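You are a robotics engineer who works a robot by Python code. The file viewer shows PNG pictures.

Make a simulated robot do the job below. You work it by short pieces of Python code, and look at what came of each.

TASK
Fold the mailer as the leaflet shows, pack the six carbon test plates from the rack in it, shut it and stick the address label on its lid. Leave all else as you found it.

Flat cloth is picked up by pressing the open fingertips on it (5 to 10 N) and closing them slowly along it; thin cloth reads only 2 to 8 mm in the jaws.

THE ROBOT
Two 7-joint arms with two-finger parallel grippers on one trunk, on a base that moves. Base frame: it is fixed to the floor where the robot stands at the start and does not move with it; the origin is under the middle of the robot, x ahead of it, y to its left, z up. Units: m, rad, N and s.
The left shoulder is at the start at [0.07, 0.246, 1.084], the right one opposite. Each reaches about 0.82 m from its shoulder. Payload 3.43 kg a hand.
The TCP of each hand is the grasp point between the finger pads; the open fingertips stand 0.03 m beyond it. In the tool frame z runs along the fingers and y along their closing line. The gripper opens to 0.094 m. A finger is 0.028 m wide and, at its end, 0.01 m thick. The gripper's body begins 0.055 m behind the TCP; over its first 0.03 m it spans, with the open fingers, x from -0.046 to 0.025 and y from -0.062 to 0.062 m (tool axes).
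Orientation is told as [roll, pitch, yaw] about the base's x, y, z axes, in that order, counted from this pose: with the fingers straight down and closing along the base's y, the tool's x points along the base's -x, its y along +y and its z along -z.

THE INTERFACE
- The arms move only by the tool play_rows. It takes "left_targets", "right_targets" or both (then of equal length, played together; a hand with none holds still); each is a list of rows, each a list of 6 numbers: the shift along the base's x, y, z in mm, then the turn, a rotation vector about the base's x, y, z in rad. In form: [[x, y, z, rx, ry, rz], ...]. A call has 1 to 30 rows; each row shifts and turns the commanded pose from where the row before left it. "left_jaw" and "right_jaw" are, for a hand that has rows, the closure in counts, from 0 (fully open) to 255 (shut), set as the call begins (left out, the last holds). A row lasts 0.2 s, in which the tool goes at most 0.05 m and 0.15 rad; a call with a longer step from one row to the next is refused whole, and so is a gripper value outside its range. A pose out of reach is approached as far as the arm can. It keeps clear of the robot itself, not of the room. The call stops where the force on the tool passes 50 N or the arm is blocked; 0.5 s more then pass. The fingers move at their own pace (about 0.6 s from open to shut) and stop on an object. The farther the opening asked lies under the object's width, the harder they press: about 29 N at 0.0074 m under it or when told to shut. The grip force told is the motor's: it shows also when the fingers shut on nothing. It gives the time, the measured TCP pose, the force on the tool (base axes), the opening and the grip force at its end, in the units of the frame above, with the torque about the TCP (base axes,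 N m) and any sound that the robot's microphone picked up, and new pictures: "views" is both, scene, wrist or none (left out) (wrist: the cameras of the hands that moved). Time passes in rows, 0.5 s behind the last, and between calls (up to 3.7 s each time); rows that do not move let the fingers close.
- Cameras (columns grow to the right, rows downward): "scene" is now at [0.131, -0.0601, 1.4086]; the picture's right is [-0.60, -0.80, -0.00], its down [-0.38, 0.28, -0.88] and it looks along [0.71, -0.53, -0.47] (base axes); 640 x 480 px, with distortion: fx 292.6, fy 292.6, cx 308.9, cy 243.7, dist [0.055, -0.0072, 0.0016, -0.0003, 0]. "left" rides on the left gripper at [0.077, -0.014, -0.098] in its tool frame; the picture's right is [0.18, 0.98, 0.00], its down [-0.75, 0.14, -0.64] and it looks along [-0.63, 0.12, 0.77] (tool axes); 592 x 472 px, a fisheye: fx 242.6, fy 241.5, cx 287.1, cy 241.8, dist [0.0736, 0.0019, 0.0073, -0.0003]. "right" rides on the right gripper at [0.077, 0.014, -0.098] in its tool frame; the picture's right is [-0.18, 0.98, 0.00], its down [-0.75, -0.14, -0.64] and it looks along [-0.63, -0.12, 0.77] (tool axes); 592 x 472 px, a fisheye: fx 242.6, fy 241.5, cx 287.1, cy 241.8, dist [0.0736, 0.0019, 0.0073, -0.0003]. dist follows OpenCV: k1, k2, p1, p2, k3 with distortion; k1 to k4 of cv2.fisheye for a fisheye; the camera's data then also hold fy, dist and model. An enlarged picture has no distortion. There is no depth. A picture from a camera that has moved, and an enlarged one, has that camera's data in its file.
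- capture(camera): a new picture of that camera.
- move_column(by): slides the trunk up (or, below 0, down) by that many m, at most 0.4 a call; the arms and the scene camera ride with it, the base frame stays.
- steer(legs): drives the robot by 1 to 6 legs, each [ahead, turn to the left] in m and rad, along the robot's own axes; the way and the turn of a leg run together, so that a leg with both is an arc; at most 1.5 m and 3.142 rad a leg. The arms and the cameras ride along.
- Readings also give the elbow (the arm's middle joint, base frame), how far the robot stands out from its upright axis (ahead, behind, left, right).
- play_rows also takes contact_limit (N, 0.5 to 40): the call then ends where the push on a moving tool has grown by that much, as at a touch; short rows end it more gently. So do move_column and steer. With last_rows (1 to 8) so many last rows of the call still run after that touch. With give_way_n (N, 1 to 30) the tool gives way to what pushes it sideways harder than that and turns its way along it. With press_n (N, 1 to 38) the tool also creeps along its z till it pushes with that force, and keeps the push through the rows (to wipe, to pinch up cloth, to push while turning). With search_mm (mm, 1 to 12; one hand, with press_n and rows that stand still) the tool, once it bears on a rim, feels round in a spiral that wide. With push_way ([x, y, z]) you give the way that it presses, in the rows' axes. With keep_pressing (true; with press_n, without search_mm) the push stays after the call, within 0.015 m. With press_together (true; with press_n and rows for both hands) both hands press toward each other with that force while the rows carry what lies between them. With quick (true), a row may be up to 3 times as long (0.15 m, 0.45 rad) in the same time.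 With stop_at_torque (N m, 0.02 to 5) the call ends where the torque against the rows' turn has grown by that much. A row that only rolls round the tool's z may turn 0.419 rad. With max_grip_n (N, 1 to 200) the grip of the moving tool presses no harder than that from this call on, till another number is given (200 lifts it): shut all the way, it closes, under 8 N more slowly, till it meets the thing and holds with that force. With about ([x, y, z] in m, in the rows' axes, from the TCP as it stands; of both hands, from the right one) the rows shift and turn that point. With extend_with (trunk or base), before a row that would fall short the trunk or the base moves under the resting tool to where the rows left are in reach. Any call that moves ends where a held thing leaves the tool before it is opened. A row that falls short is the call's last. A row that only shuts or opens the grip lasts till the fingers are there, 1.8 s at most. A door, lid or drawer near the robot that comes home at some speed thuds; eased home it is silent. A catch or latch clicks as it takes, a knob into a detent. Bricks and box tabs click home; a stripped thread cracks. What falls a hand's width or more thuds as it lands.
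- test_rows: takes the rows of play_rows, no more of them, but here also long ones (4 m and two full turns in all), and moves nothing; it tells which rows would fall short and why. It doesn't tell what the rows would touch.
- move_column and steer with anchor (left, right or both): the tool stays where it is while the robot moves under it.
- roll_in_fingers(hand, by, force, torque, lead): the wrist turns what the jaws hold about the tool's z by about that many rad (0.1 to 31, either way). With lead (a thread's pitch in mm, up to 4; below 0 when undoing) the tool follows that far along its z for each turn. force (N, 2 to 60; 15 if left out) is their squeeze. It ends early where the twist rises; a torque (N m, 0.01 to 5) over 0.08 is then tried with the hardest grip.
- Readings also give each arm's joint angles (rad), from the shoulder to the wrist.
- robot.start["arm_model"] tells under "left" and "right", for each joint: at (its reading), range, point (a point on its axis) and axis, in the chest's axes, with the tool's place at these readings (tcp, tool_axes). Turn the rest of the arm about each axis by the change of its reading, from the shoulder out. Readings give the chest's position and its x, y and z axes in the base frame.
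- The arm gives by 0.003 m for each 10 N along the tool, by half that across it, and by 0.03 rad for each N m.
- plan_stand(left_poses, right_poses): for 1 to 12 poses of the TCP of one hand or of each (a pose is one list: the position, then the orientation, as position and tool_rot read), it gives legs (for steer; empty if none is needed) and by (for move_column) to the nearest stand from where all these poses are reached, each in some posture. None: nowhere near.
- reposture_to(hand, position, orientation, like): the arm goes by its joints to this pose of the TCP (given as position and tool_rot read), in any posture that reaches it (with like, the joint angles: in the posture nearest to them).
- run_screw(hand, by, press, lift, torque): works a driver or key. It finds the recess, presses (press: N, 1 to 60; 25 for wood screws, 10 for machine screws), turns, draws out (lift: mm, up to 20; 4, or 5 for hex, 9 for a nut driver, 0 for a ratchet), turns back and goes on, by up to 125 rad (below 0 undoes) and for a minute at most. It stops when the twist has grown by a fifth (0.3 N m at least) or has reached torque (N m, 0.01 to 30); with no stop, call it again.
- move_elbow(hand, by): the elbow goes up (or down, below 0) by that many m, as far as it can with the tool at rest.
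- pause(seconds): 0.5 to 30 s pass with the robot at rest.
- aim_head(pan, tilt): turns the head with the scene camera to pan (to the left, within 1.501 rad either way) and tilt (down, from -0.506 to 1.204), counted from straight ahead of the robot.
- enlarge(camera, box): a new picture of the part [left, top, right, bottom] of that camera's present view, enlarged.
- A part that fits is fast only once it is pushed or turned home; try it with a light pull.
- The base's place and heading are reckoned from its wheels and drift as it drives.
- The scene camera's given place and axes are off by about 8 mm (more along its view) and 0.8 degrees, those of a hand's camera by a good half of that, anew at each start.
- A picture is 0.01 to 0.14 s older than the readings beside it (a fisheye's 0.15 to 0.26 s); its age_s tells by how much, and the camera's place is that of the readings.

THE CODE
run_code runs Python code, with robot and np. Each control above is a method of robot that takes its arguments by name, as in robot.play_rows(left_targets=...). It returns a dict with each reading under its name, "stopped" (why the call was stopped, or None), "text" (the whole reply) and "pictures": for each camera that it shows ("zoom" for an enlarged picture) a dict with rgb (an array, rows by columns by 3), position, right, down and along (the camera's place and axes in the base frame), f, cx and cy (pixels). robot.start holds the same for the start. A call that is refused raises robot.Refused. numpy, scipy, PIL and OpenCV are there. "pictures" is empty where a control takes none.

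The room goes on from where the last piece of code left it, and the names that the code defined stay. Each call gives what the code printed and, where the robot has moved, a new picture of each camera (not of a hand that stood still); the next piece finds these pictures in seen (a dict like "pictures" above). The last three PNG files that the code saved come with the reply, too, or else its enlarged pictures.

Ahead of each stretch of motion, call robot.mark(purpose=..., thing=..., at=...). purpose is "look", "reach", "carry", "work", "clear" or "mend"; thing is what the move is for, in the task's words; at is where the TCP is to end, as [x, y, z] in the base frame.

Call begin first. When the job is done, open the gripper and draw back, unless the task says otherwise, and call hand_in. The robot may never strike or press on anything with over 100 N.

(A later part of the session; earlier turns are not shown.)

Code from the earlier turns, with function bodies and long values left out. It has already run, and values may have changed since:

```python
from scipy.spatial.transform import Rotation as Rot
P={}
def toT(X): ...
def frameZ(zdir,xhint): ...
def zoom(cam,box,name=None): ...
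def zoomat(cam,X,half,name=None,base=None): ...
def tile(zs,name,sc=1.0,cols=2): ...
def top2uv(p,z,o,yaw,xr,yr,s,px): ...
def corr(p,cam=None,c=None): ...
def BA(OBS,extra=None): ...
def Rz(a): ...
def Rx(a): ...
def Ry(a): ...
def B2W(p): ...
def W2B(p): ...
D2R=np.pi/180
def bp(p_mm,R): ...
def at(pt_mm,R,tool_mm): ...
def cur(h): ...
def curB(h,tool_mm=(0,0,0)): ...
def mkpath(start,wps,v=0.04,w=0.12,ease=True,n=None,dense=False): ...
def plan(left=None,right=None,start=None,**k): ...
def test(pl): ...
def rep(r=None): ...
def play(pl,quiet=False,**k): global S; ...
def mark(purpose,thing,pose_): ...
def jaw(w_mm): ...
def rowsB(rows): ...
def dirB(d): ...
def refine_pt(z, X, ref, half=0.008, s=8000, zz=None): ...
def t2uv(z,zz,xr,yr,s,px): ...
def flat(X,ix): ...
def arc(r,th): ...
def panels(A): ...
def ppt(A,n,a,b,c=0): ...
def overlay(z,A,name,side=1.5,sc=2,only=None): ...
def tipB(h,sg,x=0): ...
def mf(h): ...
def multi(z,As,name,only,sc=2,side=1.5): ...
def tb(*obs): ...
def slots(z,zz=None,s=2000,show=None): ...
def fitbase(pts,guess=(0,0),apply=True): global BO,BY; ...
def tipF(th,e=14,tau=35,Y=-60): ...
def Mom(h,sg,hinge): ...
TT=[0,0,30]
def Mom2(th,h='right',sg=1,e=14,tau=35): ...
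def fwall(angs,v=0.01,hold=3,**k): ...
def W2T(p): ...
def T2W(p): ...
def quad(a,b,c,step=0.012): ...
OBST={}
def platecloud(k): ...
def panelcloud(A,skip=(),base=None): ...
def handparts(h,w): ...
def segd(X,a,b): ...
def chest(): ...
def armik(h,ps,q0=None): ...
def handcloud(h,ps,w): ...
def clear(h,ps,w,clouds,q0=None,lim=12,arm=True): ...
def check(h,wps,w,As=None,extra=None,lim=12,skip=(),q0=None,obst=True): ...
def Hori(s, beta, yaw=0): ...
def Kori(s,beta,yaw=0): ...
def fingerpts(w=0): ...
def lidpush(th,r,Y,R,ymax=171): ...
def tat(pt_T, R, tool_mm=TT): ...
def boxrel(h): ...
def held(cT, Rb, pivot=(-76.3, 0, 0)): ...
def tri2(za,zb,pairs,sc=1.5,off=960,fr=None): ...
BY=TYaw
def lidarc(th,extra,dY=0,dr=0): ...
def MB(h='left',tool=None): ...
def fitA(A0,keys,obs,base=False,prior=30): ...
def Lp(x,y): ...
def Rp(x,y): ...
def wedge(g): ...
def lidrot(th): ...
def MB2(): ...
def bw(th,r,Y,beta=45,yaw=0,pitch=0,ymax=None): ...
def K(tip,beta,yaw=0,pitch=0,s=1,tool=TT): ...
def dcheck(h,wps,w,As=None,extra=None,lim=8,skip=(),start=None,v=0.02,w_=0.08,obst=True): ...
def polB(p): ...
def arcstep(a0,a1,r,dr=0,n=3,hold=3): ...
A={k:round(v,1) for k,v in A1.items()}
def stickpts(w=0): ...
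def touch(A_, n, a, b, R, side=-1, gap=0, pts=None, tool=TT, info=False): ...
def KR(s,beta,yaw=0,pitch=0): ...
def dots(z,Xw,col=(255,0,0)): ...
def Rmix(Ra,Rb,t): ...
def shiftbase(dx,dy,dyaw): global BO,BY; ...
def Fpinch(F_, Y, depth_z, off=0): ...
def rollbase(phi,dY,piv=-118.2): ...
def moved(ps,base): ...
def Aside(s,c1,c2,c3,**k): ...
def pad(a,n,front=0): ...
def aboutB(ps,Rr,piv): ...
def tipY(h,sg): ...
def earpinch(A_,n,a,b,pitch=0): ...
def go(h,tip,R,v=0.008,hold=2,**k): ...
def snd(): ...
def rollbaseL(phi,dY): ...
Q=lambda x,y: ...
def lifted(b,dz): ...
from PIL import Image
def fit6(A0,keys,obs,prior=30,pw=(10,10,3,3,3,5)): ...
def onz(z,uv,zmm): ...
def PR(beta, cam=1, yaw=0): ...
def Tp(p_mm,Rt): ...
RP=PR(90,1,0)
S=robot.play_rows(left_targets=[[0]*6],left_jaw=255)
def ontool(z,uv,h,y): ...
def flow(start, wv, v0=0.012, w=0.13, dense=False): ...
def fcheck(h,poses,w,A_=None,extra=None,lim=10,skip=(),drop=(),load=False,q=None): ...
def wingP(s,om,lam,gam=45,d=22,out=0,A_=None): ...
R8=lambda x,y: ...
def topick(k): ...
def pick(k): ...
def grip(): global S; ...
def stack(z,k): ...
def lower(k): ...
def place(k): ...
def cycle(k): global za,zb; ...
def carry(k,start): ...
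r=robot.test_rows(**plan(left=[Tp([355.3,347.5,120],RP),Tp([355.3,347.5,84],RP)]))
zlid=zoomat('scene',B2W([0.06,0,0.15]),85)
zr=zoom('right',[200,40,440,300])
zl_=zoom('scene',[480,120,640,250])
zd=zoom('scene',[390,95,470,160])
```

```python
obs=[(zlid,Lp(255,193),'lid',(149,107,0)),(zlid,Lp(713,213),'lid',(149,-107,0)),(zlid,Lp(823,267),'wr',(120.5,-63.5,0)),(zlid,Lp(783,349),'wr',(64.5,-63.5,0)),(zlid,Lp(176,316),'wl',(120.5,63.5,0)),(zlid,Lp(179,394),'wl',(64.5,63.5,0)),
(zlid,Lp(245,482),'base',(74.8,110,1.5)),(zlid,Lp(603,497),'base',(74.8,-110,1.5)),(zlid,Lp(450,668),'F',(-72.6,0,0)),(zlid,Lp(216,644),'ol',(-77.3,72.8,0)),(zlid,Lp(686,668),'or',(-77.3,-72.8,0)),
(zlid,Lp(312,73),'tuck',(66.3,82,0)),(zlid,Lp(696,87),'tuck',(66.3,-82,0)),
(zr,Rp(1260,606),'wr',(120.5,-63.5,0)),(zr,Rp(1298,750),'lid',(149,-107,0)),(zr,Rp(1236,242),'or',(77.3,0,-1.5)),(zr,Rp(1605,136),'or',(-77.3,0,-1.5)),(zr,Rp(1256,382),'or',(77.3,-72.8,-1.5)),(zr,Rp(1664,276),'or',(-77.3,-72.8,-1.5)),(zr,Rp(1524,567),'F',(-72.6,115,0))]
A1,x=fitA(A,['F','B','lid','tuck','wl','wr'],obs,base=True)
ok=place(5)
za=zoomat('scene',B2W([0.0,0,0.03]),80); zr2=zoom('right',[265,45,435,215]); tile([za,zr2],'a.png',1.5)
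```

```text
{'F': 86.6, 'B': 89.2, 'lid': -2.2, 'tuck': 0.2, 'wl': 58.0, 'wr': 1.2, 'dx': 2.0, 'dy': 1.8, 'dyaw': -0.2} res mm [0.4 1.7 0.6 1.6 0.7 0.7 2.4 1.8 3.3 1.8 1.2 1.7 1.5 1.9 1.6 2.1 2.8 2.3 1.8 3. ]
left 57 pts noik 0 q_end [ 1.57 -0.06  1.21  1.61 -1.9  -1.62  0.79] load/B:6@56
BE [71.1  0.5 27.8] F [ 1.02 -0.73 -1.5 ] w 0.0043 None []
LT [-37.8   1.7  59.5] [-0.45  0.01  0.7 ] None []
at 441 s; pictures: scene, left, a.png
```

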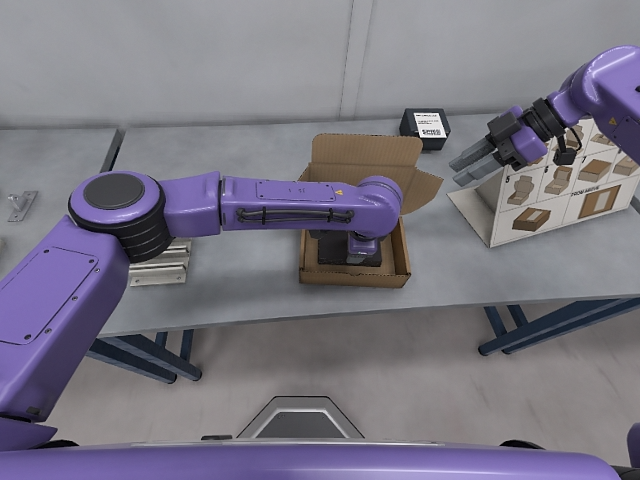

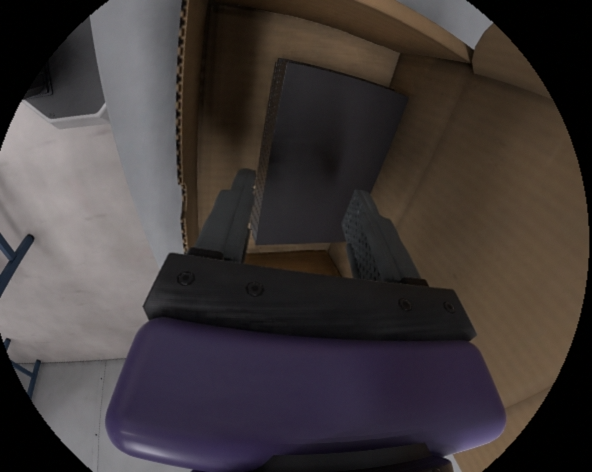

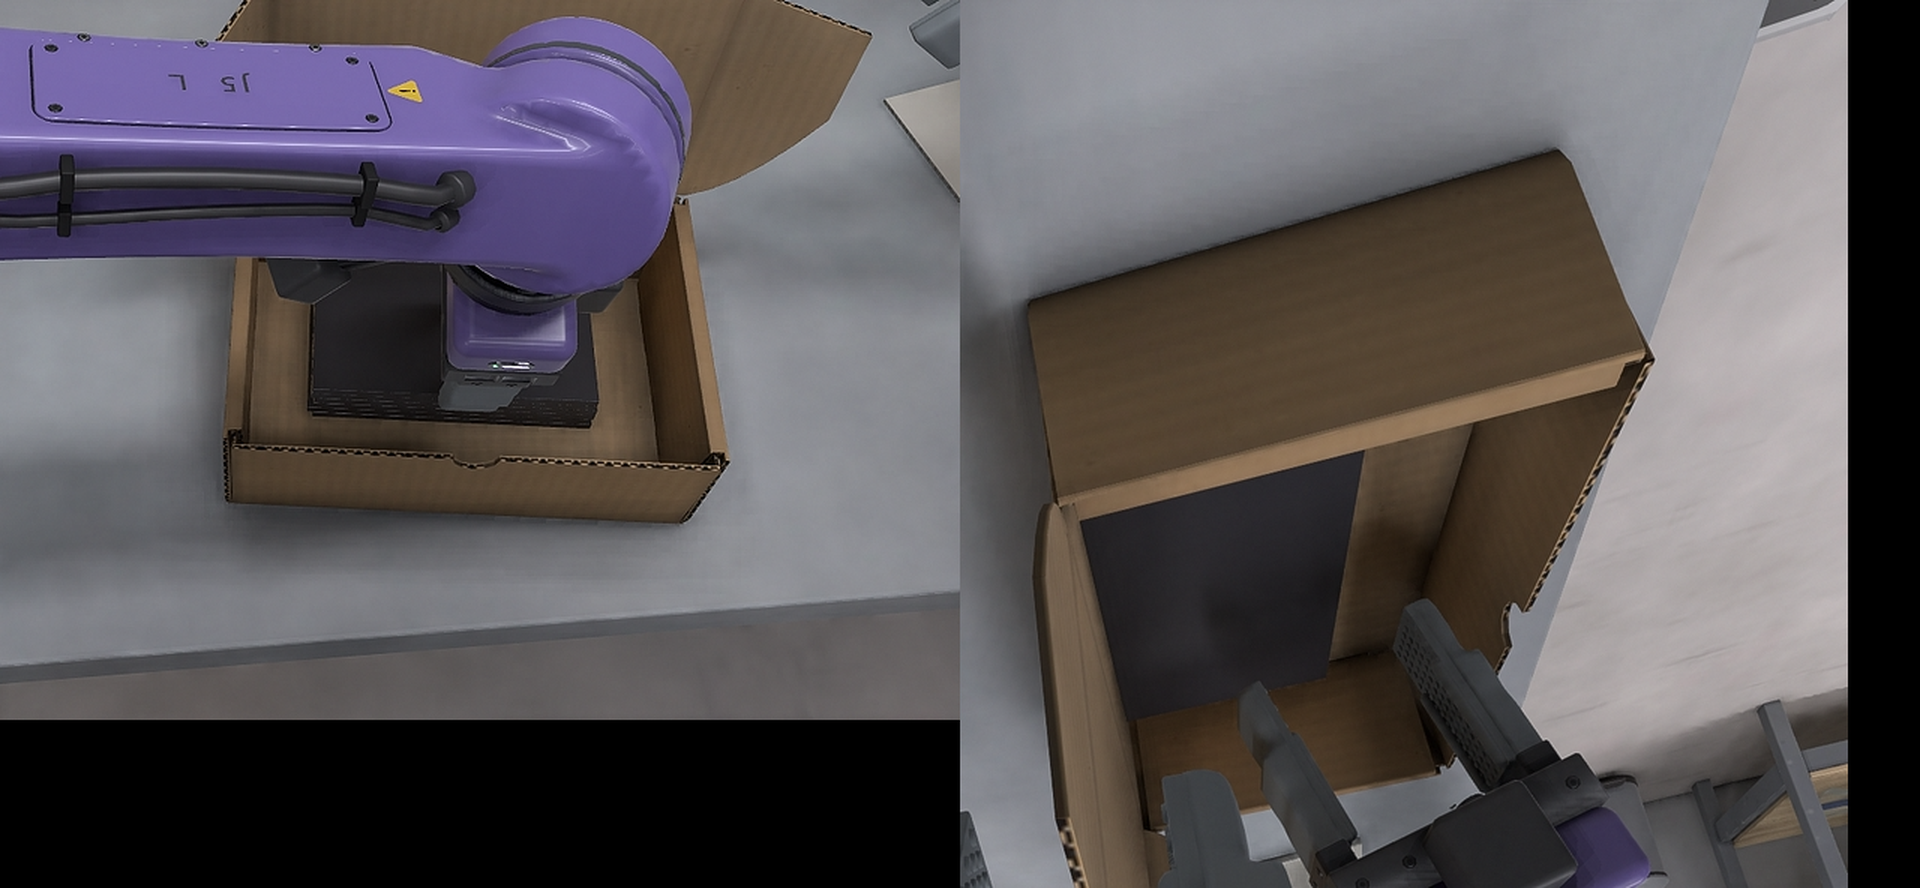

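```python
shiftbase(1.3,1.2,-0.15); A.update(F=86.6,B=88.6,lid=-1.7,tuck=0.2,wl=57.5,wr=1.2)
for k in list(OBST):
    if k.startswith('plate'): del OBST[k]
gx,gy=np.meshgrid(np.linspace(-26,74,15),np.linspace(-73,78,22)); 
def stackcloud(): return B2W(np.c_[gx.ravel(),gy.ravel(),30+0*gx.ravel()]/1000)
def tuckP(tau,lam=None,gam=45,d=20,out=0,A_=None):
    A_=A_ or A; M=panels(dict(A_,tuck=tau,lid=A_['lid'] if lam is None else lam))['tuck'][0]; b,y=M[:3,0],M[:3,1]; g=gam*D2R
    z=-(np.cos(g)*b+np.sin(g)*y); x=-np.sin(g)*b+np.cos(g)*y
    c={45:(60.3,96),30:(63.5,90),15:(66.3,70),0:(66.3,40)}[gam]
    return at(M[:3,3]+c[0]*b+c[1]*y+z*(d-out),frameZ(z,x),TT)
for gam in (45,30,0):
    print('gam',gam); L_=[(0,45),(0,0),(40,0),(80,0),(112,0),(42,0),(42,40)]
    check('left',[tuckP(t,gam=gam,out=o) for t,o in L_],[26,3,3,3,3,26,26],[dict(A,tuck=t) for t,o in L_],lim=30,skip=('tuck',))
```

```text
gam 45
0 ok [ 1.51  0.42  1.94  1.17 -0.64 -1.64 -0.35] 
1 ok [ 1.46  0.36  1.91  1.17 -0.72 -1.55 -0.38] 
2 ok [ 1.3   0.68  1.9   1.86 -1.54 -0.95 -0.48] 
3 ok [ 0.85  0.75  1.99  2.1  -2.78 -0.55 -0.41] 
4 ok [ 0.3   0.49  2.37  1.89 -2.82  0.07 -1.61] fing-/wl:14 body/wl:19 fing+/wl:19 tip-/wl:25 tip+/wl:27 tip-/lid:29
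5 ok [ 0.76  0.33  2.53  1.88 -1.73 -1.49 -0.54] 
6 ok [ 0.8   0.47  2.53  1.98 -1.62 -1.49 -0.48] 
gam 30
0 ok [ 1.65  0.26  1.84  1.02 -0.65 -1.86 -0.19] 
1 ok [ 1.59  0.23  1.83  1.05 -0.74 -1.76 -0.22] 
2 ok [ 1.5   0.59  1.76  1.87 -1.65 -1.19 -0.1 ] 
3 ok [ 0.23  0.18  2.51  2.15 -2.83 -1.01 -0.93] 
4 NOIK [ 0.04  0.17  2.54  1.87 -2.83  0.08 -1.94] body/wl:26 fing-/wl:28 tip-/wl:30
5 ok [ 0.77  0.15  2.54  1.9  -1.93 -1.88 -0.28] 
6 ok [ 0.82  0.24  2.54  2.   -1.78 -1.95 -0.16] 
gam 0
0 NOIK [ 1.86 -0.37  1.57  0.29 -0.54 -2.27 -0.09] 
1 NOIK [ 1.78 -0.37  1.57  0.32 -0.63 -2.2  -0.13] 
2 ok [ 1.94  0.11  1.38  1.58 -1.38 -1.59  0.39] 
3 ok [ 1.95 -0.03  1.04  1.88 -2.04 -1.86  1.21] 
4 ok [ 1.67 -0.22  0.77  1.61 -2.22 -2.46  1.73] 
5 ok [ 2.15  0.05  1.16  1.61 -1.31 -1.34  0.38] 
6 ok [ 2.23  0.08  1.2   1.68 -1.23 -1.4   0.41]
at 441 s; pictures: none, as the robot has not moved
```

```python
def longrows(start,poses):
    out=[]; p,R=start
    for p2,R2 in poses: out.append(list((p2-p)*1000)+list(Rot.from_matrix(R2@R.T).as_rotvec())); p,R=p2,R2
    return out
up=at([-5,20,200],PR(75),TT)
for gam in (45,30,15):
    ps=[up,tuckP(0,gam=gam,out=45),tuckP(0,gam=gam)]+[tuckP(t,gam=gam) for t in (28,56,84,112,77,42)]+[tuckP(42,gam=gam,out=35),wingP(1,57.5,-1.7,40,out=40),wingP(1,57.5,-1.7,40),wingP(1,94,-1.7,40),wingP(1,94,24,40),wingP(1,94,24,40,out=40)]
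    print(gam,robot.test_rows(left_targets=longrows(cur('left'),ps))['text'])
for gam in (40,30,20):
    ps=[wingP(-1,1.2,-1.7,gam)]+[wingP(-1,o,-1.7,gam) for o in (30,60,94)]+[wingP(-1,94,12,gam),wingP(-1,94,24,gam),wingP(-1,94,24,gam,out=40)]
    print('R',gam,robot.test_rows(right_targets=longrows(cur('right'),ps))['text'])
print(S['text'])
```

```text
45 every row is in reach
30 left hand would fall short: row 6, 7, 8 (row 6: joint 5 at its end (1 is at the shoulder); short by 0.007 m and 0.105 rad; another posture of the arm reaches the last pose; with extend_with the robot looks for a place from which the rows are in reach)
15 every row is in reach
R 40 right hand would fall short: row 5, 7 (row 5: the arm would meet the other arm; short by 0.033 m and 0.227 rad; the last pose is in reach with the trunk moved by -0.3 m; with extend_with the robot looks for a place from which the rows are in reach)
R 30 right hand would fall short: row 5, 6, 7 (row 5: the arm would meet the other arm; short by 0.032 m and 0.227 rad; the last pose is in reach with the trunk moved by -0.25 m; with extend_with the robot looks for a place from which the rows are in reach)
R 20 right hand would fall short: row 5, 6, 7 (row 5: the arm would meet the other arm; short by 0.022 m and 0.157 rad; the last pose is in reach with the trunk moved by -0.15 m; with extend_with the robot looks for a place from which the rows are in reach)
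time_s: 441.1
left_position: [0.6498, -0.2003, 0.9493]
left_tool_rot: [0.28, 0.001, -2.013]
left_wrist_force: [-0.4, 0.2, 0.7]
left_torque: [0.03, -0.03, 0.04]
left_width: 0.0598
left_grasp_force: 0.0
left_joint angles: [1.471, -0.026, 1.421, 1.41, -1.436, -1.641, 0.387]
left_elbow: [0.6628, 0.1478, 1.1915]
right_position: [0.6503, -0.4256, 1.0843]
right_tool_rot: [0.035, -0.623, 1.076]
right_wrist_force: [0.7, -0.1, 0.1]
right_torque: [0.03, 0.0, 0.02]
right_width: 0.03
right_grasp_force: 0.0
right_joint angles: [1.567, 1.068, 1.627, 1.312, -0.44, -1.756, -0.733]
right_elbow: [0.2802, -0.4429, 1.2238]
left joints allow a turn about the tool's z of: [3.316, -2.618]
trunk travel left (down, up): [-0.804, 0.036]
robot x, y, heading: [0.2616, 0.0941, -0.409]
stands out: [0.627, 0.272, 0.309, 0.55]
chest position: [0.2552, 0.0966, 1.2237]
chest axes: [[0.9177, -0.3972, -0.0002], [0.3972, 0.9177, 0.0003], [0.0001, -0.0003, 1.0]]
head pan, tilt: [0.002, 0.998]
stops so far: 3, the hardest at 97 N
at 441 s; pictures: scene
```

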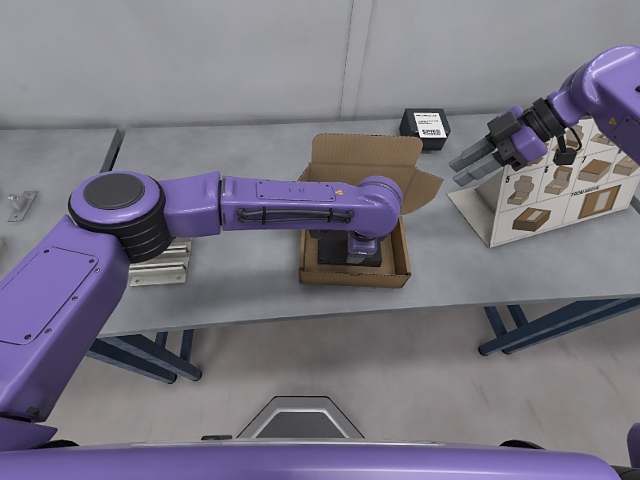

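```python
gam=15; L_=[(0,40),(0,0),(28,0),(56,0),(84,0),(112,0),(77,0),(42,0),(42,35)]
q=check('left',[tuckP(t,gam=gam,out=o) for t,o in L_],[26,3,3,3,3,3,26,26,26],[dict(A,tuck=t) for t,o in L_],lim=30,skip=('tuck',))
for gl,gr in ((40,30),(35,35),(40,20)):
    pl_=[up,tuckP(0,gam=gam,out=40),tuckP(0,gam=gam)]+[tuckP(t,gam=gam) for t in (28,56,84,112,77,42)]+[tuckP(42,gam=gam,out=35),wingP(1,57.5,-1.7,gl,out=40),wingP(1,57.5,-1.7,gl),wingP(1,70,-1.7,gl),wingP(1,82,-1.7,gl),wingP(1,94,-1.7,gl),wingP(1,94,12,gl),wingP(1,94,24,gl),wingP(1,94,24,gl)]
    pr_=[cur('right')]*11+[wingP(-1,1.2,-1.7,gr)]+[wingP(-1,o,-1.7,gr) for o in (30,60,94)]+[wingP(-1,94,12,gr),wingP(-1,94,24,gr),wingP(-1,94,24,gr,out=35)]
    print(gl,gr,robot.test_rows(left_targets=longrows(cur('left'),pl_),right_targets=longrows(cur('right'),pr_))['text'])
    L_=[(1.2,-1.7,0),(30,-1.7,0),(60,-1.7,0),(94,-1.7,0),(94,12,0),(94,24,0),(94,24,35)]
    check('right',[wingP(-1,o,l,gr,out=t) for o,l,t in L_],[3]*6+[24],[dict(A,wr=o,lid=l,tuck=44) for o,l,t in L_],lim=25,skip=('wr',))
```

```text
0 ok [ 1.76 -0.01  1.76  0.74 -0.63 -2.09 -0.08] 
1 ok [ 1.69  0.01  1.74  0.81 -0.71 -1.99 -0.11] 
2 ok [ 1.7   0.33  1.65  1.58 -1.3  -1.54  0.06] 
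3 ok [ 1.67  0.44  1.49  1.99 -2.02 -1.44  0.42] 
4 ok [ 1.52  0.41  1.28  2.08 -2.74 -1.63  0.75] 
5 ok [ 1.68  0.05  0.75  1.82 -2.82 -2.14  1.46] 
6 ok [ 2.11  0.17  0.91  2.09 -2.4  -1.43  1.15] 
7 ok [ 2.38  0.17  0.9   1.82 -1.41 -0.73  0.19] 
8 ok [ 2.46  0.24  0.93  1.9  -1.34 -0.77  0.18] 
40 30 right hand would fall short: row 18 (row 18: joint 4 at its end (1 is at the shoulder); short by 0.026 m and 0.0 rad; the last pose is in reach with the trunk moved by -0.2 m; with extend_with the robot looks for a place from which the rows are in reach)
0 ok [ 1.55  0.99  1.58  1.33 -0.56 -1.69 -0.69] 
1 ok [ 1.61  1.22  1.52  1.75 -0.9  -1.34 -0.16] 
2 ok [ 1.7   1.27  1.43  2.04 -1.32 -1.26  0.68] 
3 ok [ 1.77  1.06  1.35  2.12 -1.49 -1.57  1.7 ] sbox/tuck:14 body/tuck:24
4 ok [ 1.7   1.17  1.29  2.36 -1.92 -1.51  1.91] sbox/tuck:14 body/tuck:24
5 ok [ 1.58  1.22  1.19  2.48 -2.37 -1.53  2.12] sbox/tuck:14 body/tuck:24
6 NOIK [ 1.84  1.13  1.01  2.48 -2.22 -1.57  2.21] 
35 35 right hand would fall short: row 18 (row 18: joint 4 at its end (1 is at the shoulder); short by 0.03 m and 0.0 rad; the last pose is in reach with the trunk moved by -0.25 m; with extend_with the robot looks for a place from which the rows are in reach)
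0 ok [ 1.51  1.01  1.61  1.31 -0.5  -1.66 -0.75] 
1 ok [ 1.56  1.26  1.54  1.77 -0.89 -1.24 -0.24] 
2 ok [ 1.65  1.32  1.46  2.09 -1.41 -1.15  0.66] 
3 ok [ 1.71  1.09  1.4   2.18 -1.62 -1.56  1.75] sbox/tuck:20
4 ok [ 1.62  1.19  1.32  2.4  -2.07 -1.52  1.96] sbox/tuck:20
5 NOIK [ 1.51  1.21  1.2   2.48 -2.51 -1.56  2.18] sbox/tuck:20
6 NOIK [ 1.73  1.11  1.02  2.48 -2.38 -1.64  2.3 ] 
40 20 right hand would fall short: row 18 (row 18: joint 4 at its end (1 is at the shoulder); short by 0.008 m and 0.0 rad; the last pose is in reach with the trunk moved by -0.15 m; with extend_with the robot looks for a place from which the rows are in reach)
0 ok [ 1.61  0.95  1.53  1.36 -0.67 -1.76 -0.57] 
1 ok [ 1.68  1.12  1.46  1.7  -0.9  -1.53 -0.01] 
2 ok [ 1.78  1.15  1.37  1.93 -1.14 -1.46  0.72] sbox/tuck:21
3 ok [ 1.87  0.99  1.27  1.99 -1.24 -1.59  1.6 ] sbox/tuck:5 body/tuck:13
4 ok [ 1.84  1.12  1.22  2.27 -1.65 -1.49  1.79] sbox/tuck:5 body/tuck:13
5 ok [ 1.75  1.2   1.14  2.43 -2.08 -1.47  2.  ] sbox/tuck:5 body/tuck:13
6 NOIK [ 1.91  1.19  1.08  2.48 -1.94 -1.51  2.02]
at 441 s; pictures: scene
```

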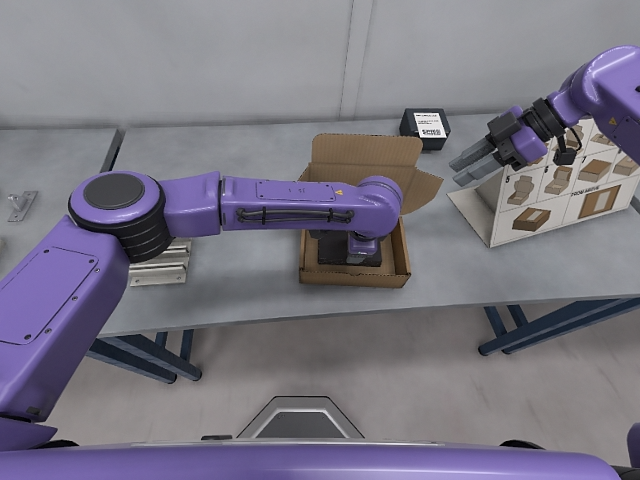

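```python
def sh(ps,d): return (ps[0]+Rz(-0.409)@np.array([d/1000,0,0]),ps[1])
for d in (70,100):
  for gam in (45,30,15):
    ps=[up,tuckP(0,gam=gam,out=35),tuckP(0,gam=gam)]+[tuckP(t,gam=gam) for t in (28,56,84,112,77,42)]+[tuckP(42,gam=gam,out=35)]
    print(d,'tuck',gam,robot.test_rows(left_targets=longrows(cur('left'),[sh(p,d) for p in ps]))['text'][:150])
  for gl,gr in ((35,35),):
    pl_=[up,wingP(1,57.5,-1.7,gl,out=40),wingP(1,57.5,-1.7,gl),wingP(1,70,-1.7,gl),wingP(1,82,-1.7,gl),wingP(1,94,-1.7,gl)]+[wingP(1,94,l,gl) for l in (12,24,36,36)]+[wingP(1,94,36,gl,out=35)]
    pr_=[wingP(-1,1.2,-1.7,gr,out=40)]*2+[wingP(-1,1.2,-1.7,gr)]+[wingP(-1,o,-1.7,gr) for o in (30,60,94)]+[wingP(-1,94,l,gr) for l in (12,24,36)]+[wingP(-1,94,36,gr,out=32)]*2
    print(d,'wings',robot.test_rows(left_targets=longrows(cur('left'),[sh(p,d) for p in pl_]),right_targets=longrows(cur('right'),[sh(p,d) for p in pr_]))['text'])
    check('right',[sh(p,d) for p in pr_[2:-1]],3,None,obst=False); check('left',[sh(p,d) for p in pl_],3,None,obst=False)
print(W2B(S['chest position'])*1000)
```

```text
70 tuck 45 every row is in reach
70 tuck 30 left hand would fall short: row 2, 3 (row 2: the arm is stretched; short by 0.012 m and 0.035 rad; another posture of the arm reaches the last pose; w
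70 tuck 15 left hand would fall short: row 2, 3, 4 (row 2: the arm is stretched; short by 0.046 m and 0.122 rad; another posture of the arm reaches the last pose
70 wings every row is in reach
0 ok [ 1.52  0.69  1.61  0.8  -0.42 -1.82 -0.84] 
1 ok [ 1.59  1.03  1.51  1.43 -0.8  -1.28 -0.35] 
2 ok [ 1.75  1.12  1.34  1.8  -1.32 -1.08  0.52] 
3 ok [ 1.85  0.91  1.23  1.9  -1.59 -1.37  1.6 ] 
4 ok [ 1.8   1.02  1.16  2.14 -2.04 -1.33  1.88] 
5 ok [ 1.69  1.07  1.09  2.26 -2.46 -1.39  2.14] 
6 ok [ 1.59  1.04  0.96  2.27 -2.83 -1.52  2.43] 
7 ok [ 1.59  1.09  0.96  2.39 -2.82 -1.6   2.44] 
0 ok [ 1.65 -0.04  1.59  1.15 -1.17 -1.83  0.16] 
1 ok [ 1.57  0.6   1.64  1.7  -1.45 -1.33  0.93] 
2 ok [ 1.51  0.53  1.62  1.6  -1.52 -1.26  0.88] 
3 ok [ 1.57  0.46  1.55  1.62 -1.6  -1.36  1.25] 
4 ok [ 1.61  0.37  1.5   1.59 -1.6  -1.48  1.57] 
5 ok [ 1.65  0.25  1.46  1.51 -1.56 -1.61  1.85] 
6 ok [ 1.66  0.3   1.34  1.76 -1.87 -1.6   2.15] 
7 ok [ 1.62  0.29  1.22  1.88 -2.13 -1.7   2.42] 
8 ok [ 1.54  0.24  1.11  1.9  -2.36 -1.87  2.66] 
9 ok [ 1.54  0.24  1.11  1.9  -2.36 -1.87  2.66] 
10 ok [ 1.52  0.26  1.14  2.01 -2.29 -2.02  2.72] 
100 tuck 45 left hand would fall short: row 2, 3 (row 2: the arm is stretched; short by 0.03 m and 0.14 rad; another posture of the arm reaches the last pose; wit
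100 tuck 30 left hand would fall short: row 2, 3, 4 (row 2: the arm is stretched; short by 0.057 m and 0.209 rad; another posture of the arm reaches the last pose
100 tuck 15 left hand would fall short: row 2, 3, 4 (row 2: joint 2 at its end (1 is at the shoulder); short by 0.082 m and 0.209 rad; another posture of the arm 
100 wings right hand would fall short: row 1, 2 (row 1: the arm is stretched; short by 0.007 m and 0.0 rad; another posture of the arm reaches the last pose; with extend_with the robot looks for a place from which the rows are in reach)
0 NOIK [ 1.53  0.36  1.64  0.19 -0.35 -2.03 -0.96] 
1 NOIK [ 1.55  0.28  1.52  0.06 -0.33 -1.9  -0.65] 
2 NOIK [ 1.59  0.18  1.27  0.06 -0.36 -1.73 -0.15] 
3 NOIK [ 1.62 -0.07  0.9   0.06 -0.52 -1.68  0.77] 
4 NOIK [ 1.58 -0.12  0.7   0.06 -0.51 -1.48  0.81] 
5 NOIK [ 1.46 -0.23  0.39  0.06 -0.66 -1.26  1.11] 
6 NOIK [ 0.95 -0.32 -0.28  0.06 -1.62 -1.25  2.67] 
7 NOIK [ 0.92 -0.35 -0.06  0.06 -1.79 -1.43  2.72] 
0 ok [ 1.64 -0.1   1.61  0.97 -1.19 -1.81  0.04] 
1 ok [ 1.57  0.54  1.64  1.56 -1.42 -1.31  0.83] 
2 ok [ 1.51  0.47  1.63  1.45 -1.49 -1.25  0.78] 
3 ok [ 1.56  0.41  1.55  1.48 -1.57 -1.32  1.15] 
4 ok [ 1.61  0.32  1.5   1.45 -1.6  -1.43  1.47] 
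5 ok [ 1.64  0.2   1.46  1.37 -1.56 -1.55  1.74] 
6 ok [ 1.65  0.27  1.33  1.65 -1.89 -1.52  2.05] 
7 ok [ 1.62  0.28  1.22  1.78 -2.16 -1.6   2.33] 
8 ok [ 1.54  0.24  1.12  1.81 -2.41 -1.75  2.58] 
9 ok [ 1.54  0.24  1.12  1.81 -2.41 -1.75  2.58] 
10 ok [ 1.53  0.26  1.15  1.93 -2.35 -1.9   2.63] 
[-502.9386   96.1246  371.    ]
at 441 s; pictures: scene
```

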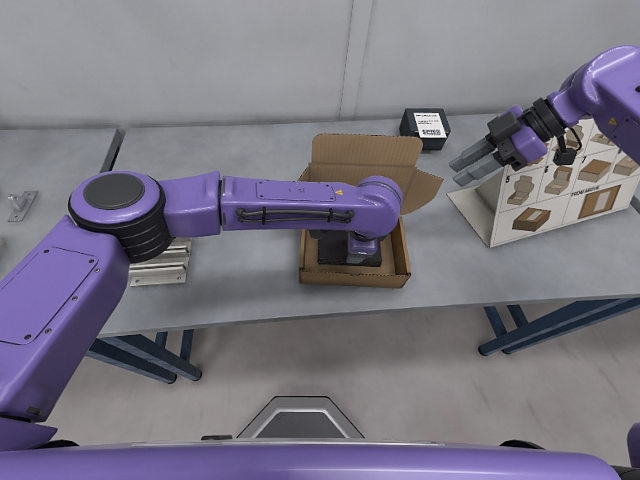

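```python
gam=15; g=tuckP(0,gam=gam); hv=tuckP(0,gam=gam,out=34); Rg=Rz(-BY)@g[1]; t0,R0_=curB('left',TT); th=W2B(hv[0]+hv[1]@np.array(TT)/1000)*1000; print(t0,th)
wv=[(at([-8,8,120],Rmix(R0_,Rg,0.1),TT),0.04),(at([12,52,255],Rmix(R0_,Rg,0.6),TT),0.035),(at([50,72,308],Rmix(R0_,Rg,0.92),TT),0.02),(hv,0.012),(g,0.006)]
fcheck('left',flow(cur('left'),wv,dense=True),26,A,{'stack':stackcloud(),'R':handcloud('right',cur('right'),30)},lim=20)
pl={'left_targets':flow(cur('left'),wv,0.015)}; test(pl)
```

```text
[-10.3059  -0.0791  67.7684] [ 90.4483  73.6235 299.5664]
left 28 pts noik 0 q_end [ 1.68  0.    1.78  0.81 -0.74 -2.01 -0.09] tip-/tuck:11@26 tip+/tuck:13@27 fing-/tuck:13@27 fing+/tuck:13@27
TEST 15 rows: every row is in reach
at 441 s; pictures: scene
```

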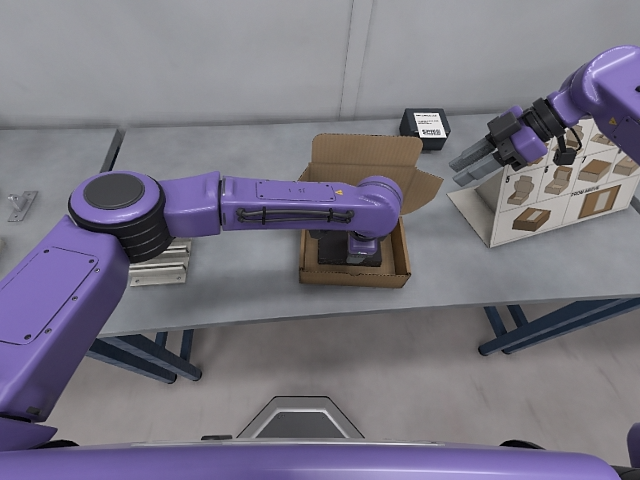

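```python
mark('reach','tuck flap of the mailer',g)
play(pl,left_jaw=jaw(26)); print(curB('left',TT)[0], W2B(g[0]+g[1]@np.array(TT)/1000)*1000)
za=zoomat('scene',B2W([0.06,0,0.16]),95); zb=zoom('left',[180,20,440,300])
tile([za,zb],'a.png',1.5); multi(zb,[A],'b.png',['tuck','lid','wl','base','B'],side=0)
```

```text
l B [ 90.   72.5 294.6] z [-0.049 -0.254 -0.966] x [-0.015  0.967 -0.253] F [-0.5  0.4 -0.4] T [ 0.02 -0.01 -0.03] w 0.0257 g 0.2 q [ 1.69  0.    1.75  0.81 -0.72 -2.   -0.09]
r B [  79.7 -202.9  231.4] z [-0.008  0.584 -0.812] x [-0.037 -0.811 -0.583] F [-0.5  0.2  0.4] T [ 0.    0.01 -0.01] w 0.03 g 0.1 q [ 1.56  1.07  1.63  1.31 -0.44 -1.75 -0.74]
t 444.7 stopped None chest z 1.2233 ["left joints allow a turn about the tool's z of: [3.142, -3.491]", 'stops so far: 3, the hardest at 97 N']
[ 88.5784  64.8601 265.6184] [ 88.6722  64.8236 266.773 ]
at 445 s; pictures: scene, left, a.png, b.png
```

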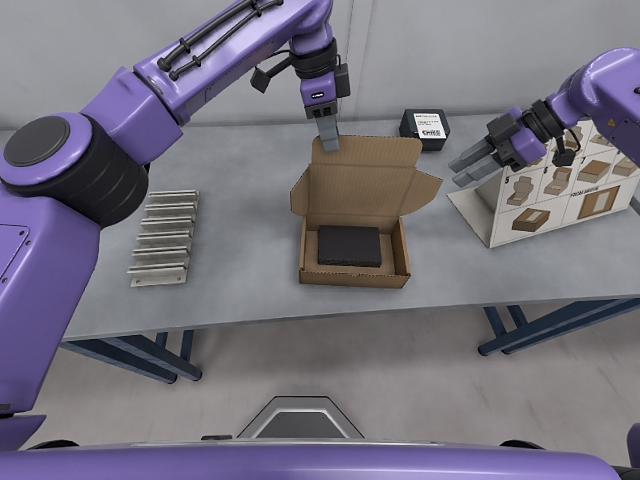

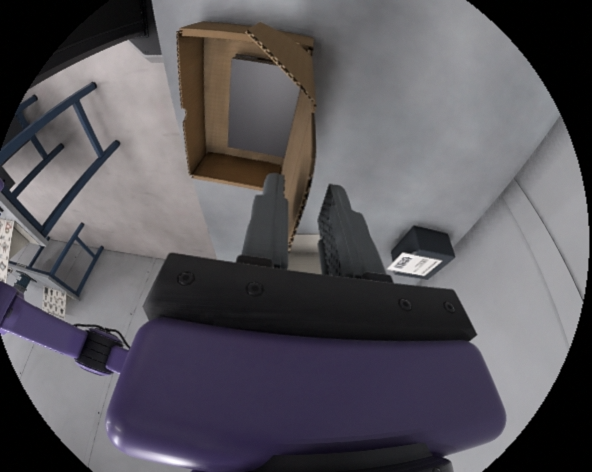

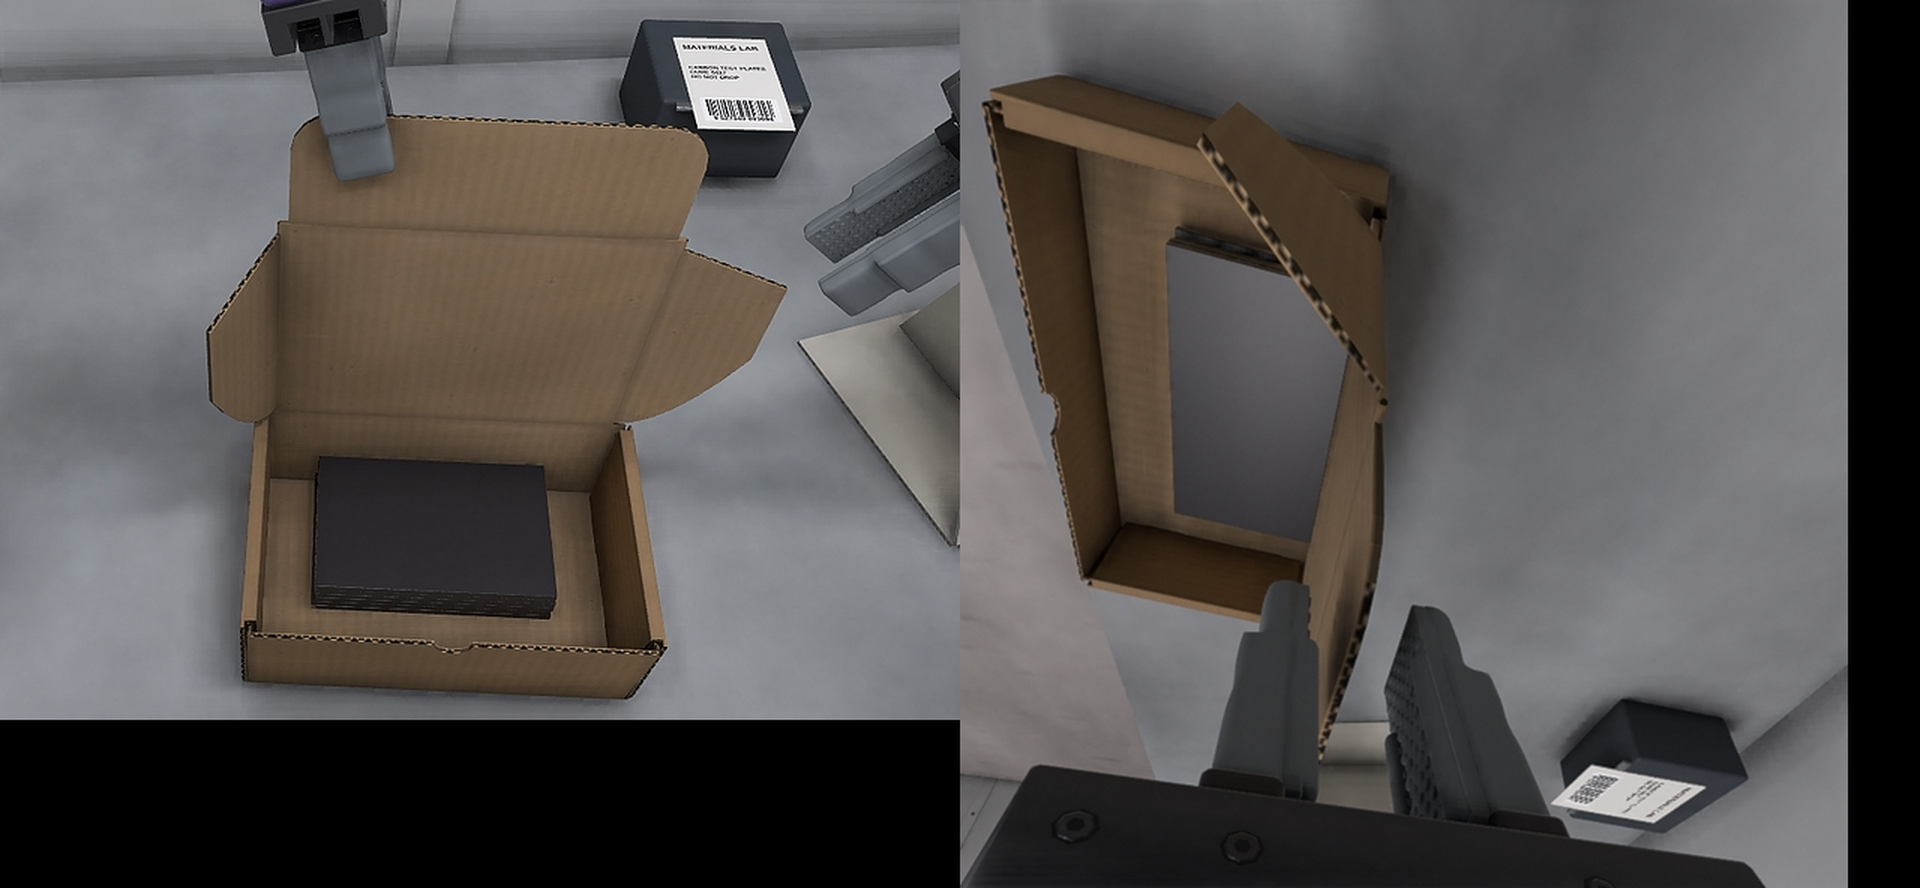

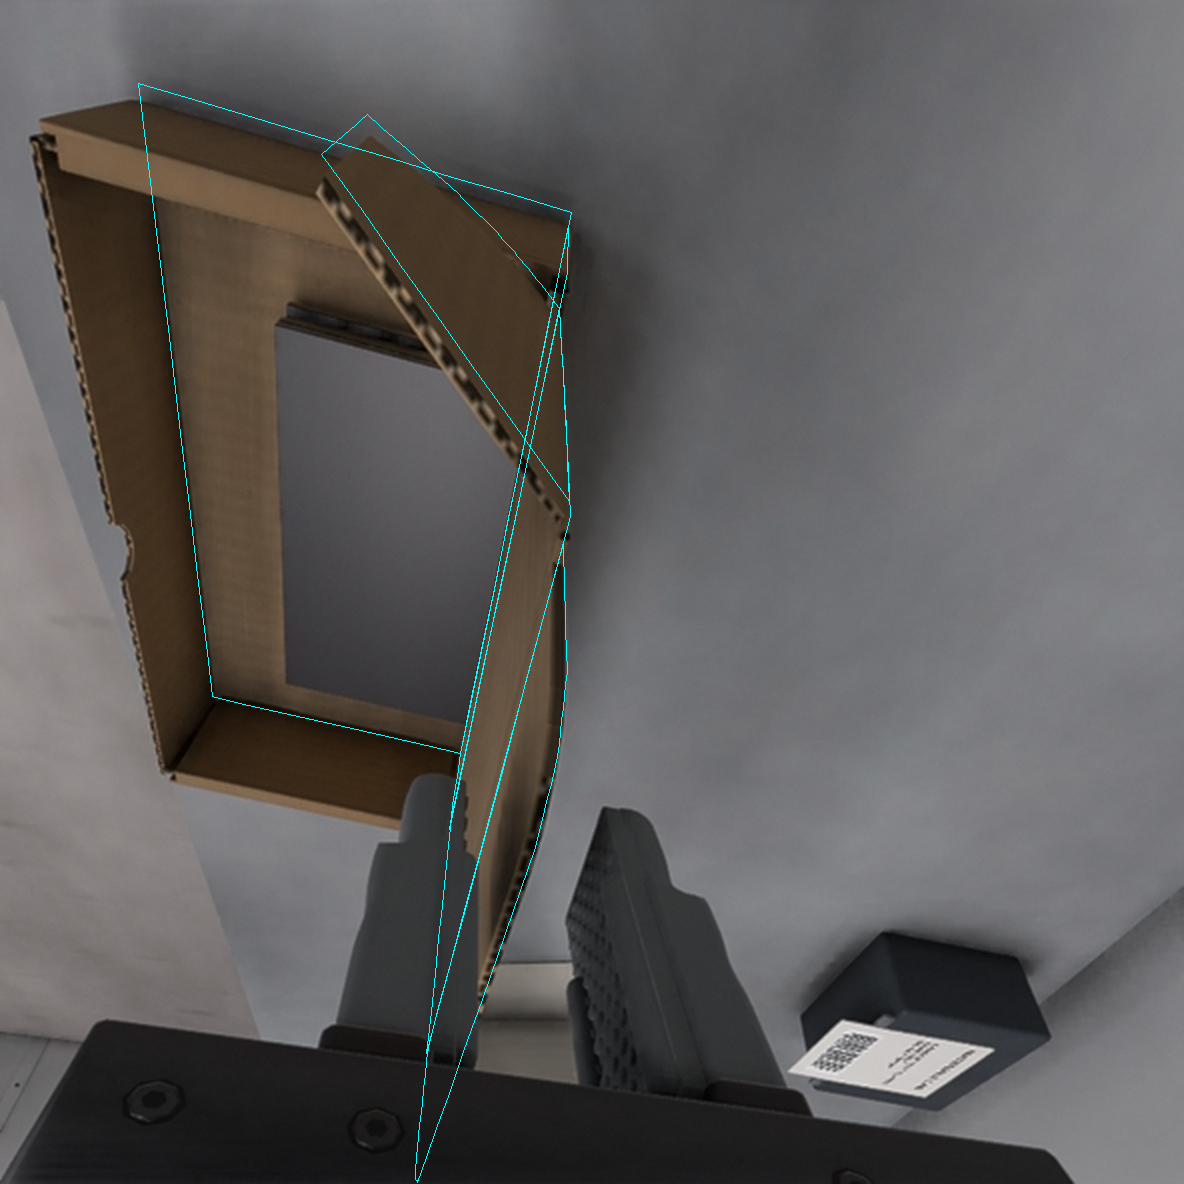

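```python
P['lab_l']=zoom('left',[375,215,465,295]); P['lab_s']=zoom('scene',[390,95,470,160])
hinge=panels(A)['tuck'][0][:3,3]; print(hinge)
G0=cur('left'); wv=[(aboutB(G0,Ry(-t*D2R),hinge),0.009) for t in range(14,113,14)]
rows=flow(G0,wv,0.004,w=0.105); print(len(rows)); test({'left_targets':rows})
mark('work','tuck flap of the mailer',wv[-1][0])
S=robot.play_rows(left_targets=[[0]*6],left_jaw=255); print(S['left_width'],S['left_grasp_force'])
if 0.001<S['left_width']<0.008:
    play({'left_targets':rows+[[0]*6]})
za=zoomat('scene',B2W([0.04,0,0.14]),95); zr=zoom('right',[200,40,480,320]); zb=zoom('left',[180,20,440,300])
tile([za,zb],'a.png',1.5)
```

```text
[ 86.1315   0.     219.8603]
20
TEST 20 rows: every row is in reach
0.002 28.8
l B [ 14.   73.4 197.8] z [ 0.916 -0.26   0.307] x [0.247 0.966 0.081] F [-0.8  0.1 -0.5] T [-0.07  0.32  0.  ] w 0.002 g 29.1 q [ 1.64  0.08  0.78  1.82 -2.88 -2.11  1.4 ]
r B [  79.8 -202.7  231.6] z [-0.008  0.583 -0.812] x [-0.037 -0.812 -0.583] F [ 0.7 -0.1 -0.7] T [-0.01 -0.   -0.01] w 0.03 g 0.0 q [ 1.55  1.07  1.62  1.31 -0.45 -1.74 -0.75]
t 449.8 stopped None chest z 1.2313 ["left joints allow a turn about the tool's z of: [1.92, -1.571]", 'stops so far: 3, the hardest at 97 N']
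at 450 s; pictures: scene, left, a.png
```

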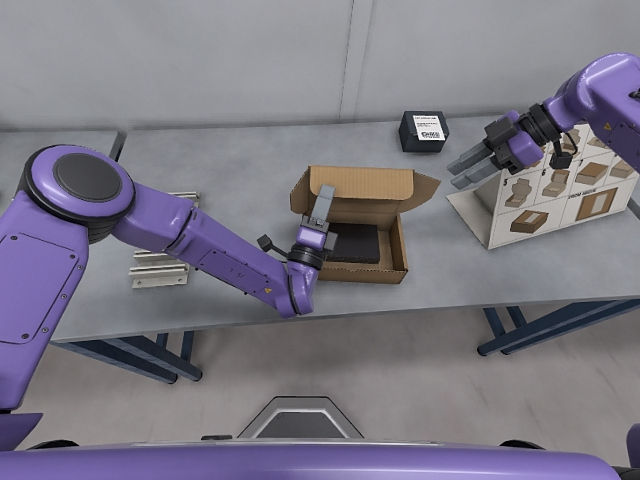

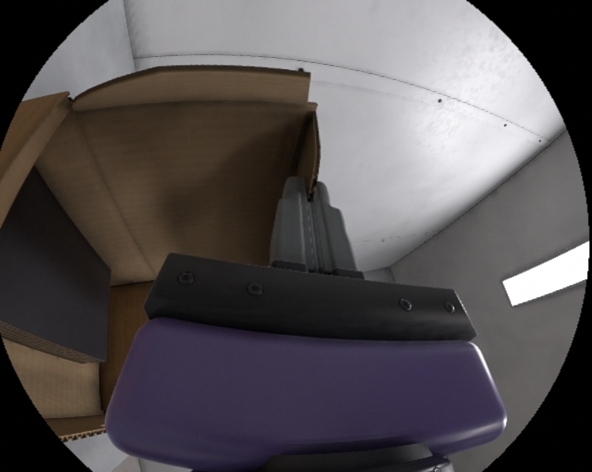

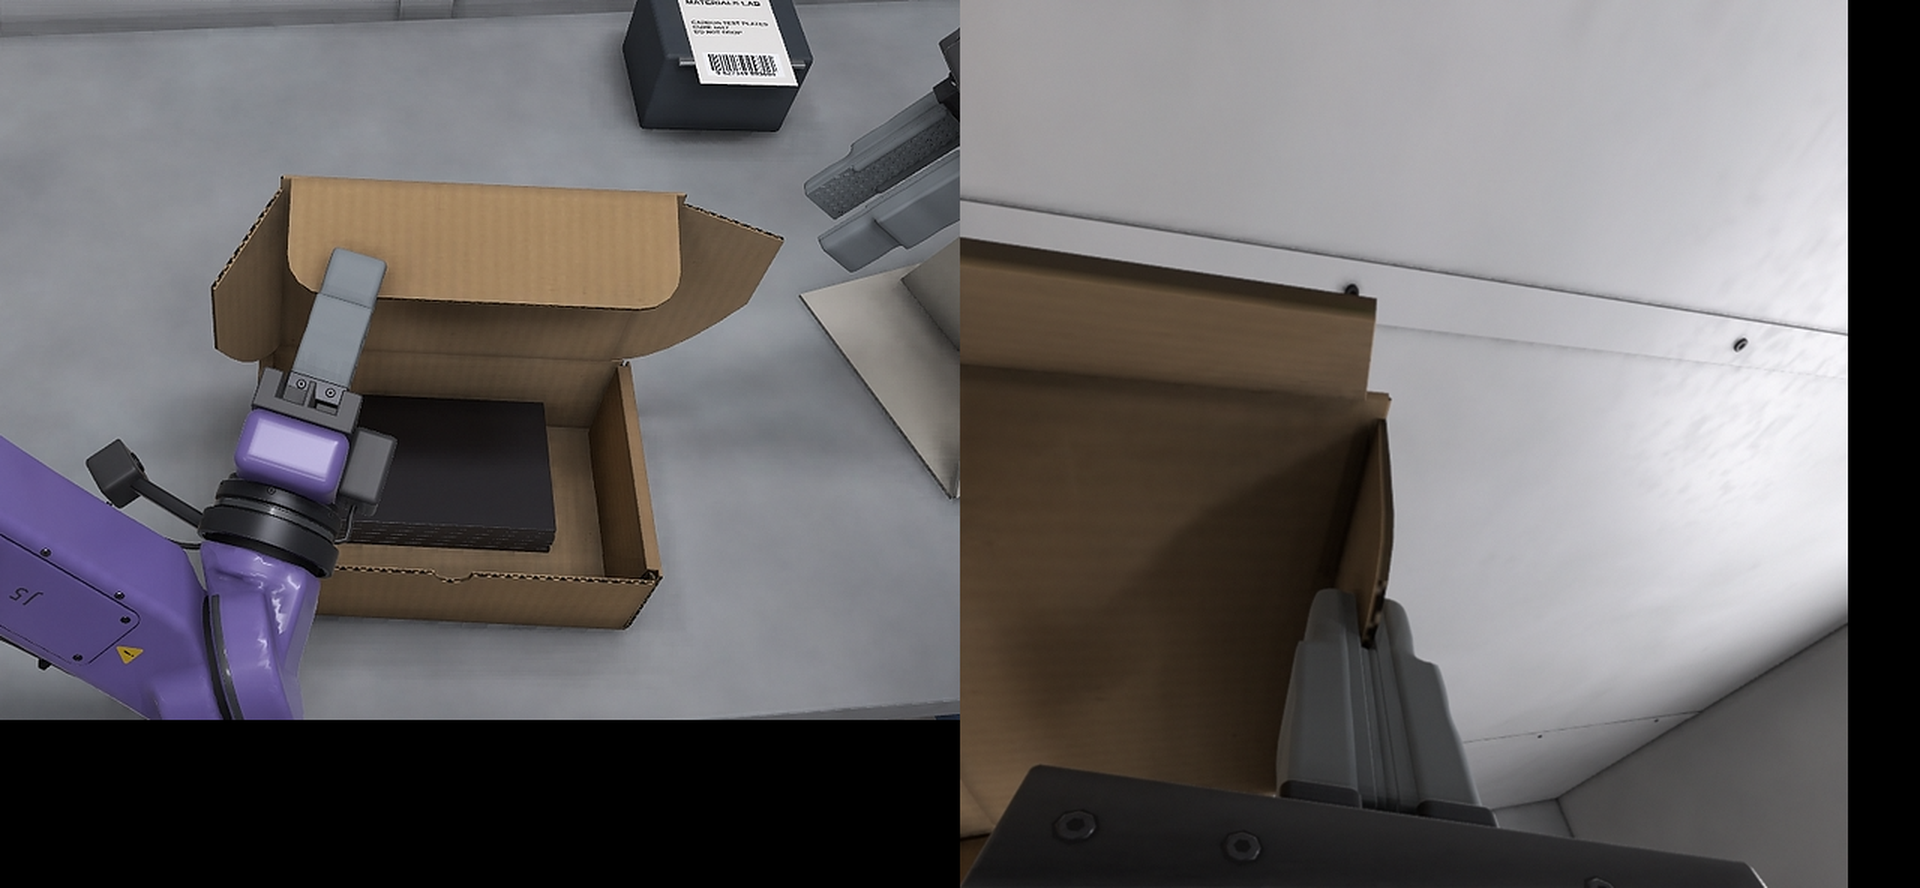

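```python
def along(ps,d): return (ps[0]+ps[1][:,2]*d/1000,ps[1])
Ws=wingP(1,57.5,-1.7,35,out=42); tS=W2B(Ws[0]+Ws[1]@np.array(TT)/1000)*1000; RS=Rz(-BY)@Ws[1]
e=along(aboutB(G0,Ry(-56*D2R),hinge),-34); te=W2B(e[0]+e[1]@np.array(TT)/1000)*1000; Re=Rz(-BY)@e[1]; print(te,tS)
wv=[(along(aboutB(G0,Ry(-88*D2R),hinge),-2),0.012),(along(aboutB(G0,Ry(-66*D2R),hinge),-8),0.014),(e,0.02),(at([4,125,243],Rmix(Re,RS,0.6),TT),0.022),(Ws,0.008)]
ds=flow(cur('left'),wv,dense=True)
fcheck('left',ds[len(ds)//2:],26,dict(A,tuck=44),lim=20)
fcheck('left',ds,26,dict(A,tuck=44),lim=20,skip=('tuck',))
pl={'left_targets':flow(cur('left'),wv,0.006,w=0.135)}; test(pl)
```

```text
[ 23.2663  73.4843 267.2255] [ 22.3384 147.2822 211.1805]
left 14 pts noik 0 q_end [ 2.01  0.65  1.16  1.99 -1.43 -1.02  1.1 ] tip+/tuck:18@0
left 27 pts noik 0 q_end [ 2.12  0.6   1.05  1.99 -1.4  -0.92  1.08] 
TEST 21 rows: every row is in reach
at 450 s; pictures: scene
```

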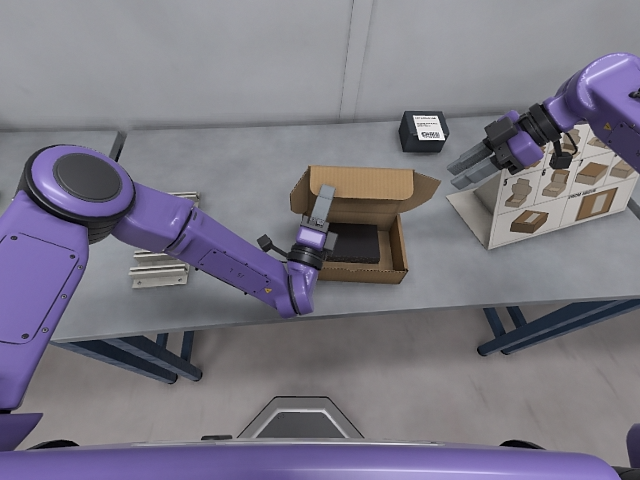

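```python
for uv,z_ in [((588,428),0),((627,628),-3),((660,577),72)]: print('before',np.round(W2B(onz(za,Lp(*uv),z_))*1000,1))
mark('clear','tuck flap of the mailer',Ws)
play(pl,left_jaw=jaw(26)); print(snd())
za=zoomat('scene',B2W([0.04,0,0.14]),95); zr=zoom('right',[200,40,440,300]); zb=zoom('left',[180,20,440,300])
tile([za,zr],'a.png',1.5)
```

```text
before [  88.5 -108.6    0. ]
before [ -62.1 -118.7   -3. ]
before [ -64.7 -116.5   72. ]
l B [  9.5 155.3 236.6] z [ 0.445 -0.297 -0.845] x [-0.72   0.443 -0.535] F [ 1.1  0.5 -0.4] T [0.03 0.   0.  ] w 0.0258 g 0.1 q [ 2.26  0.53  0.92  1.98 -1.32 -0.8   1.04]
r B [  79.7 -202.8  231.5] z [-0.008  0.583 -0.812] x [-0.037 -0.812 -0.583] F [ 0.7 -0.9 -0.7] T [-0.01  0.   -0.04] w 0.03 g 0.0 q [ 1.58  1.07  1.6   1.31 -0.44 -1.74 -0.74]
t 454.4 stopped None chest z 1.2223 ["left joints allow a turn about the tool's z of: [4.014, -4.014]", 'stops so far: 3, the hardest at 97 N']
[]
at 454 s; pictures: scene, left, a.png
```

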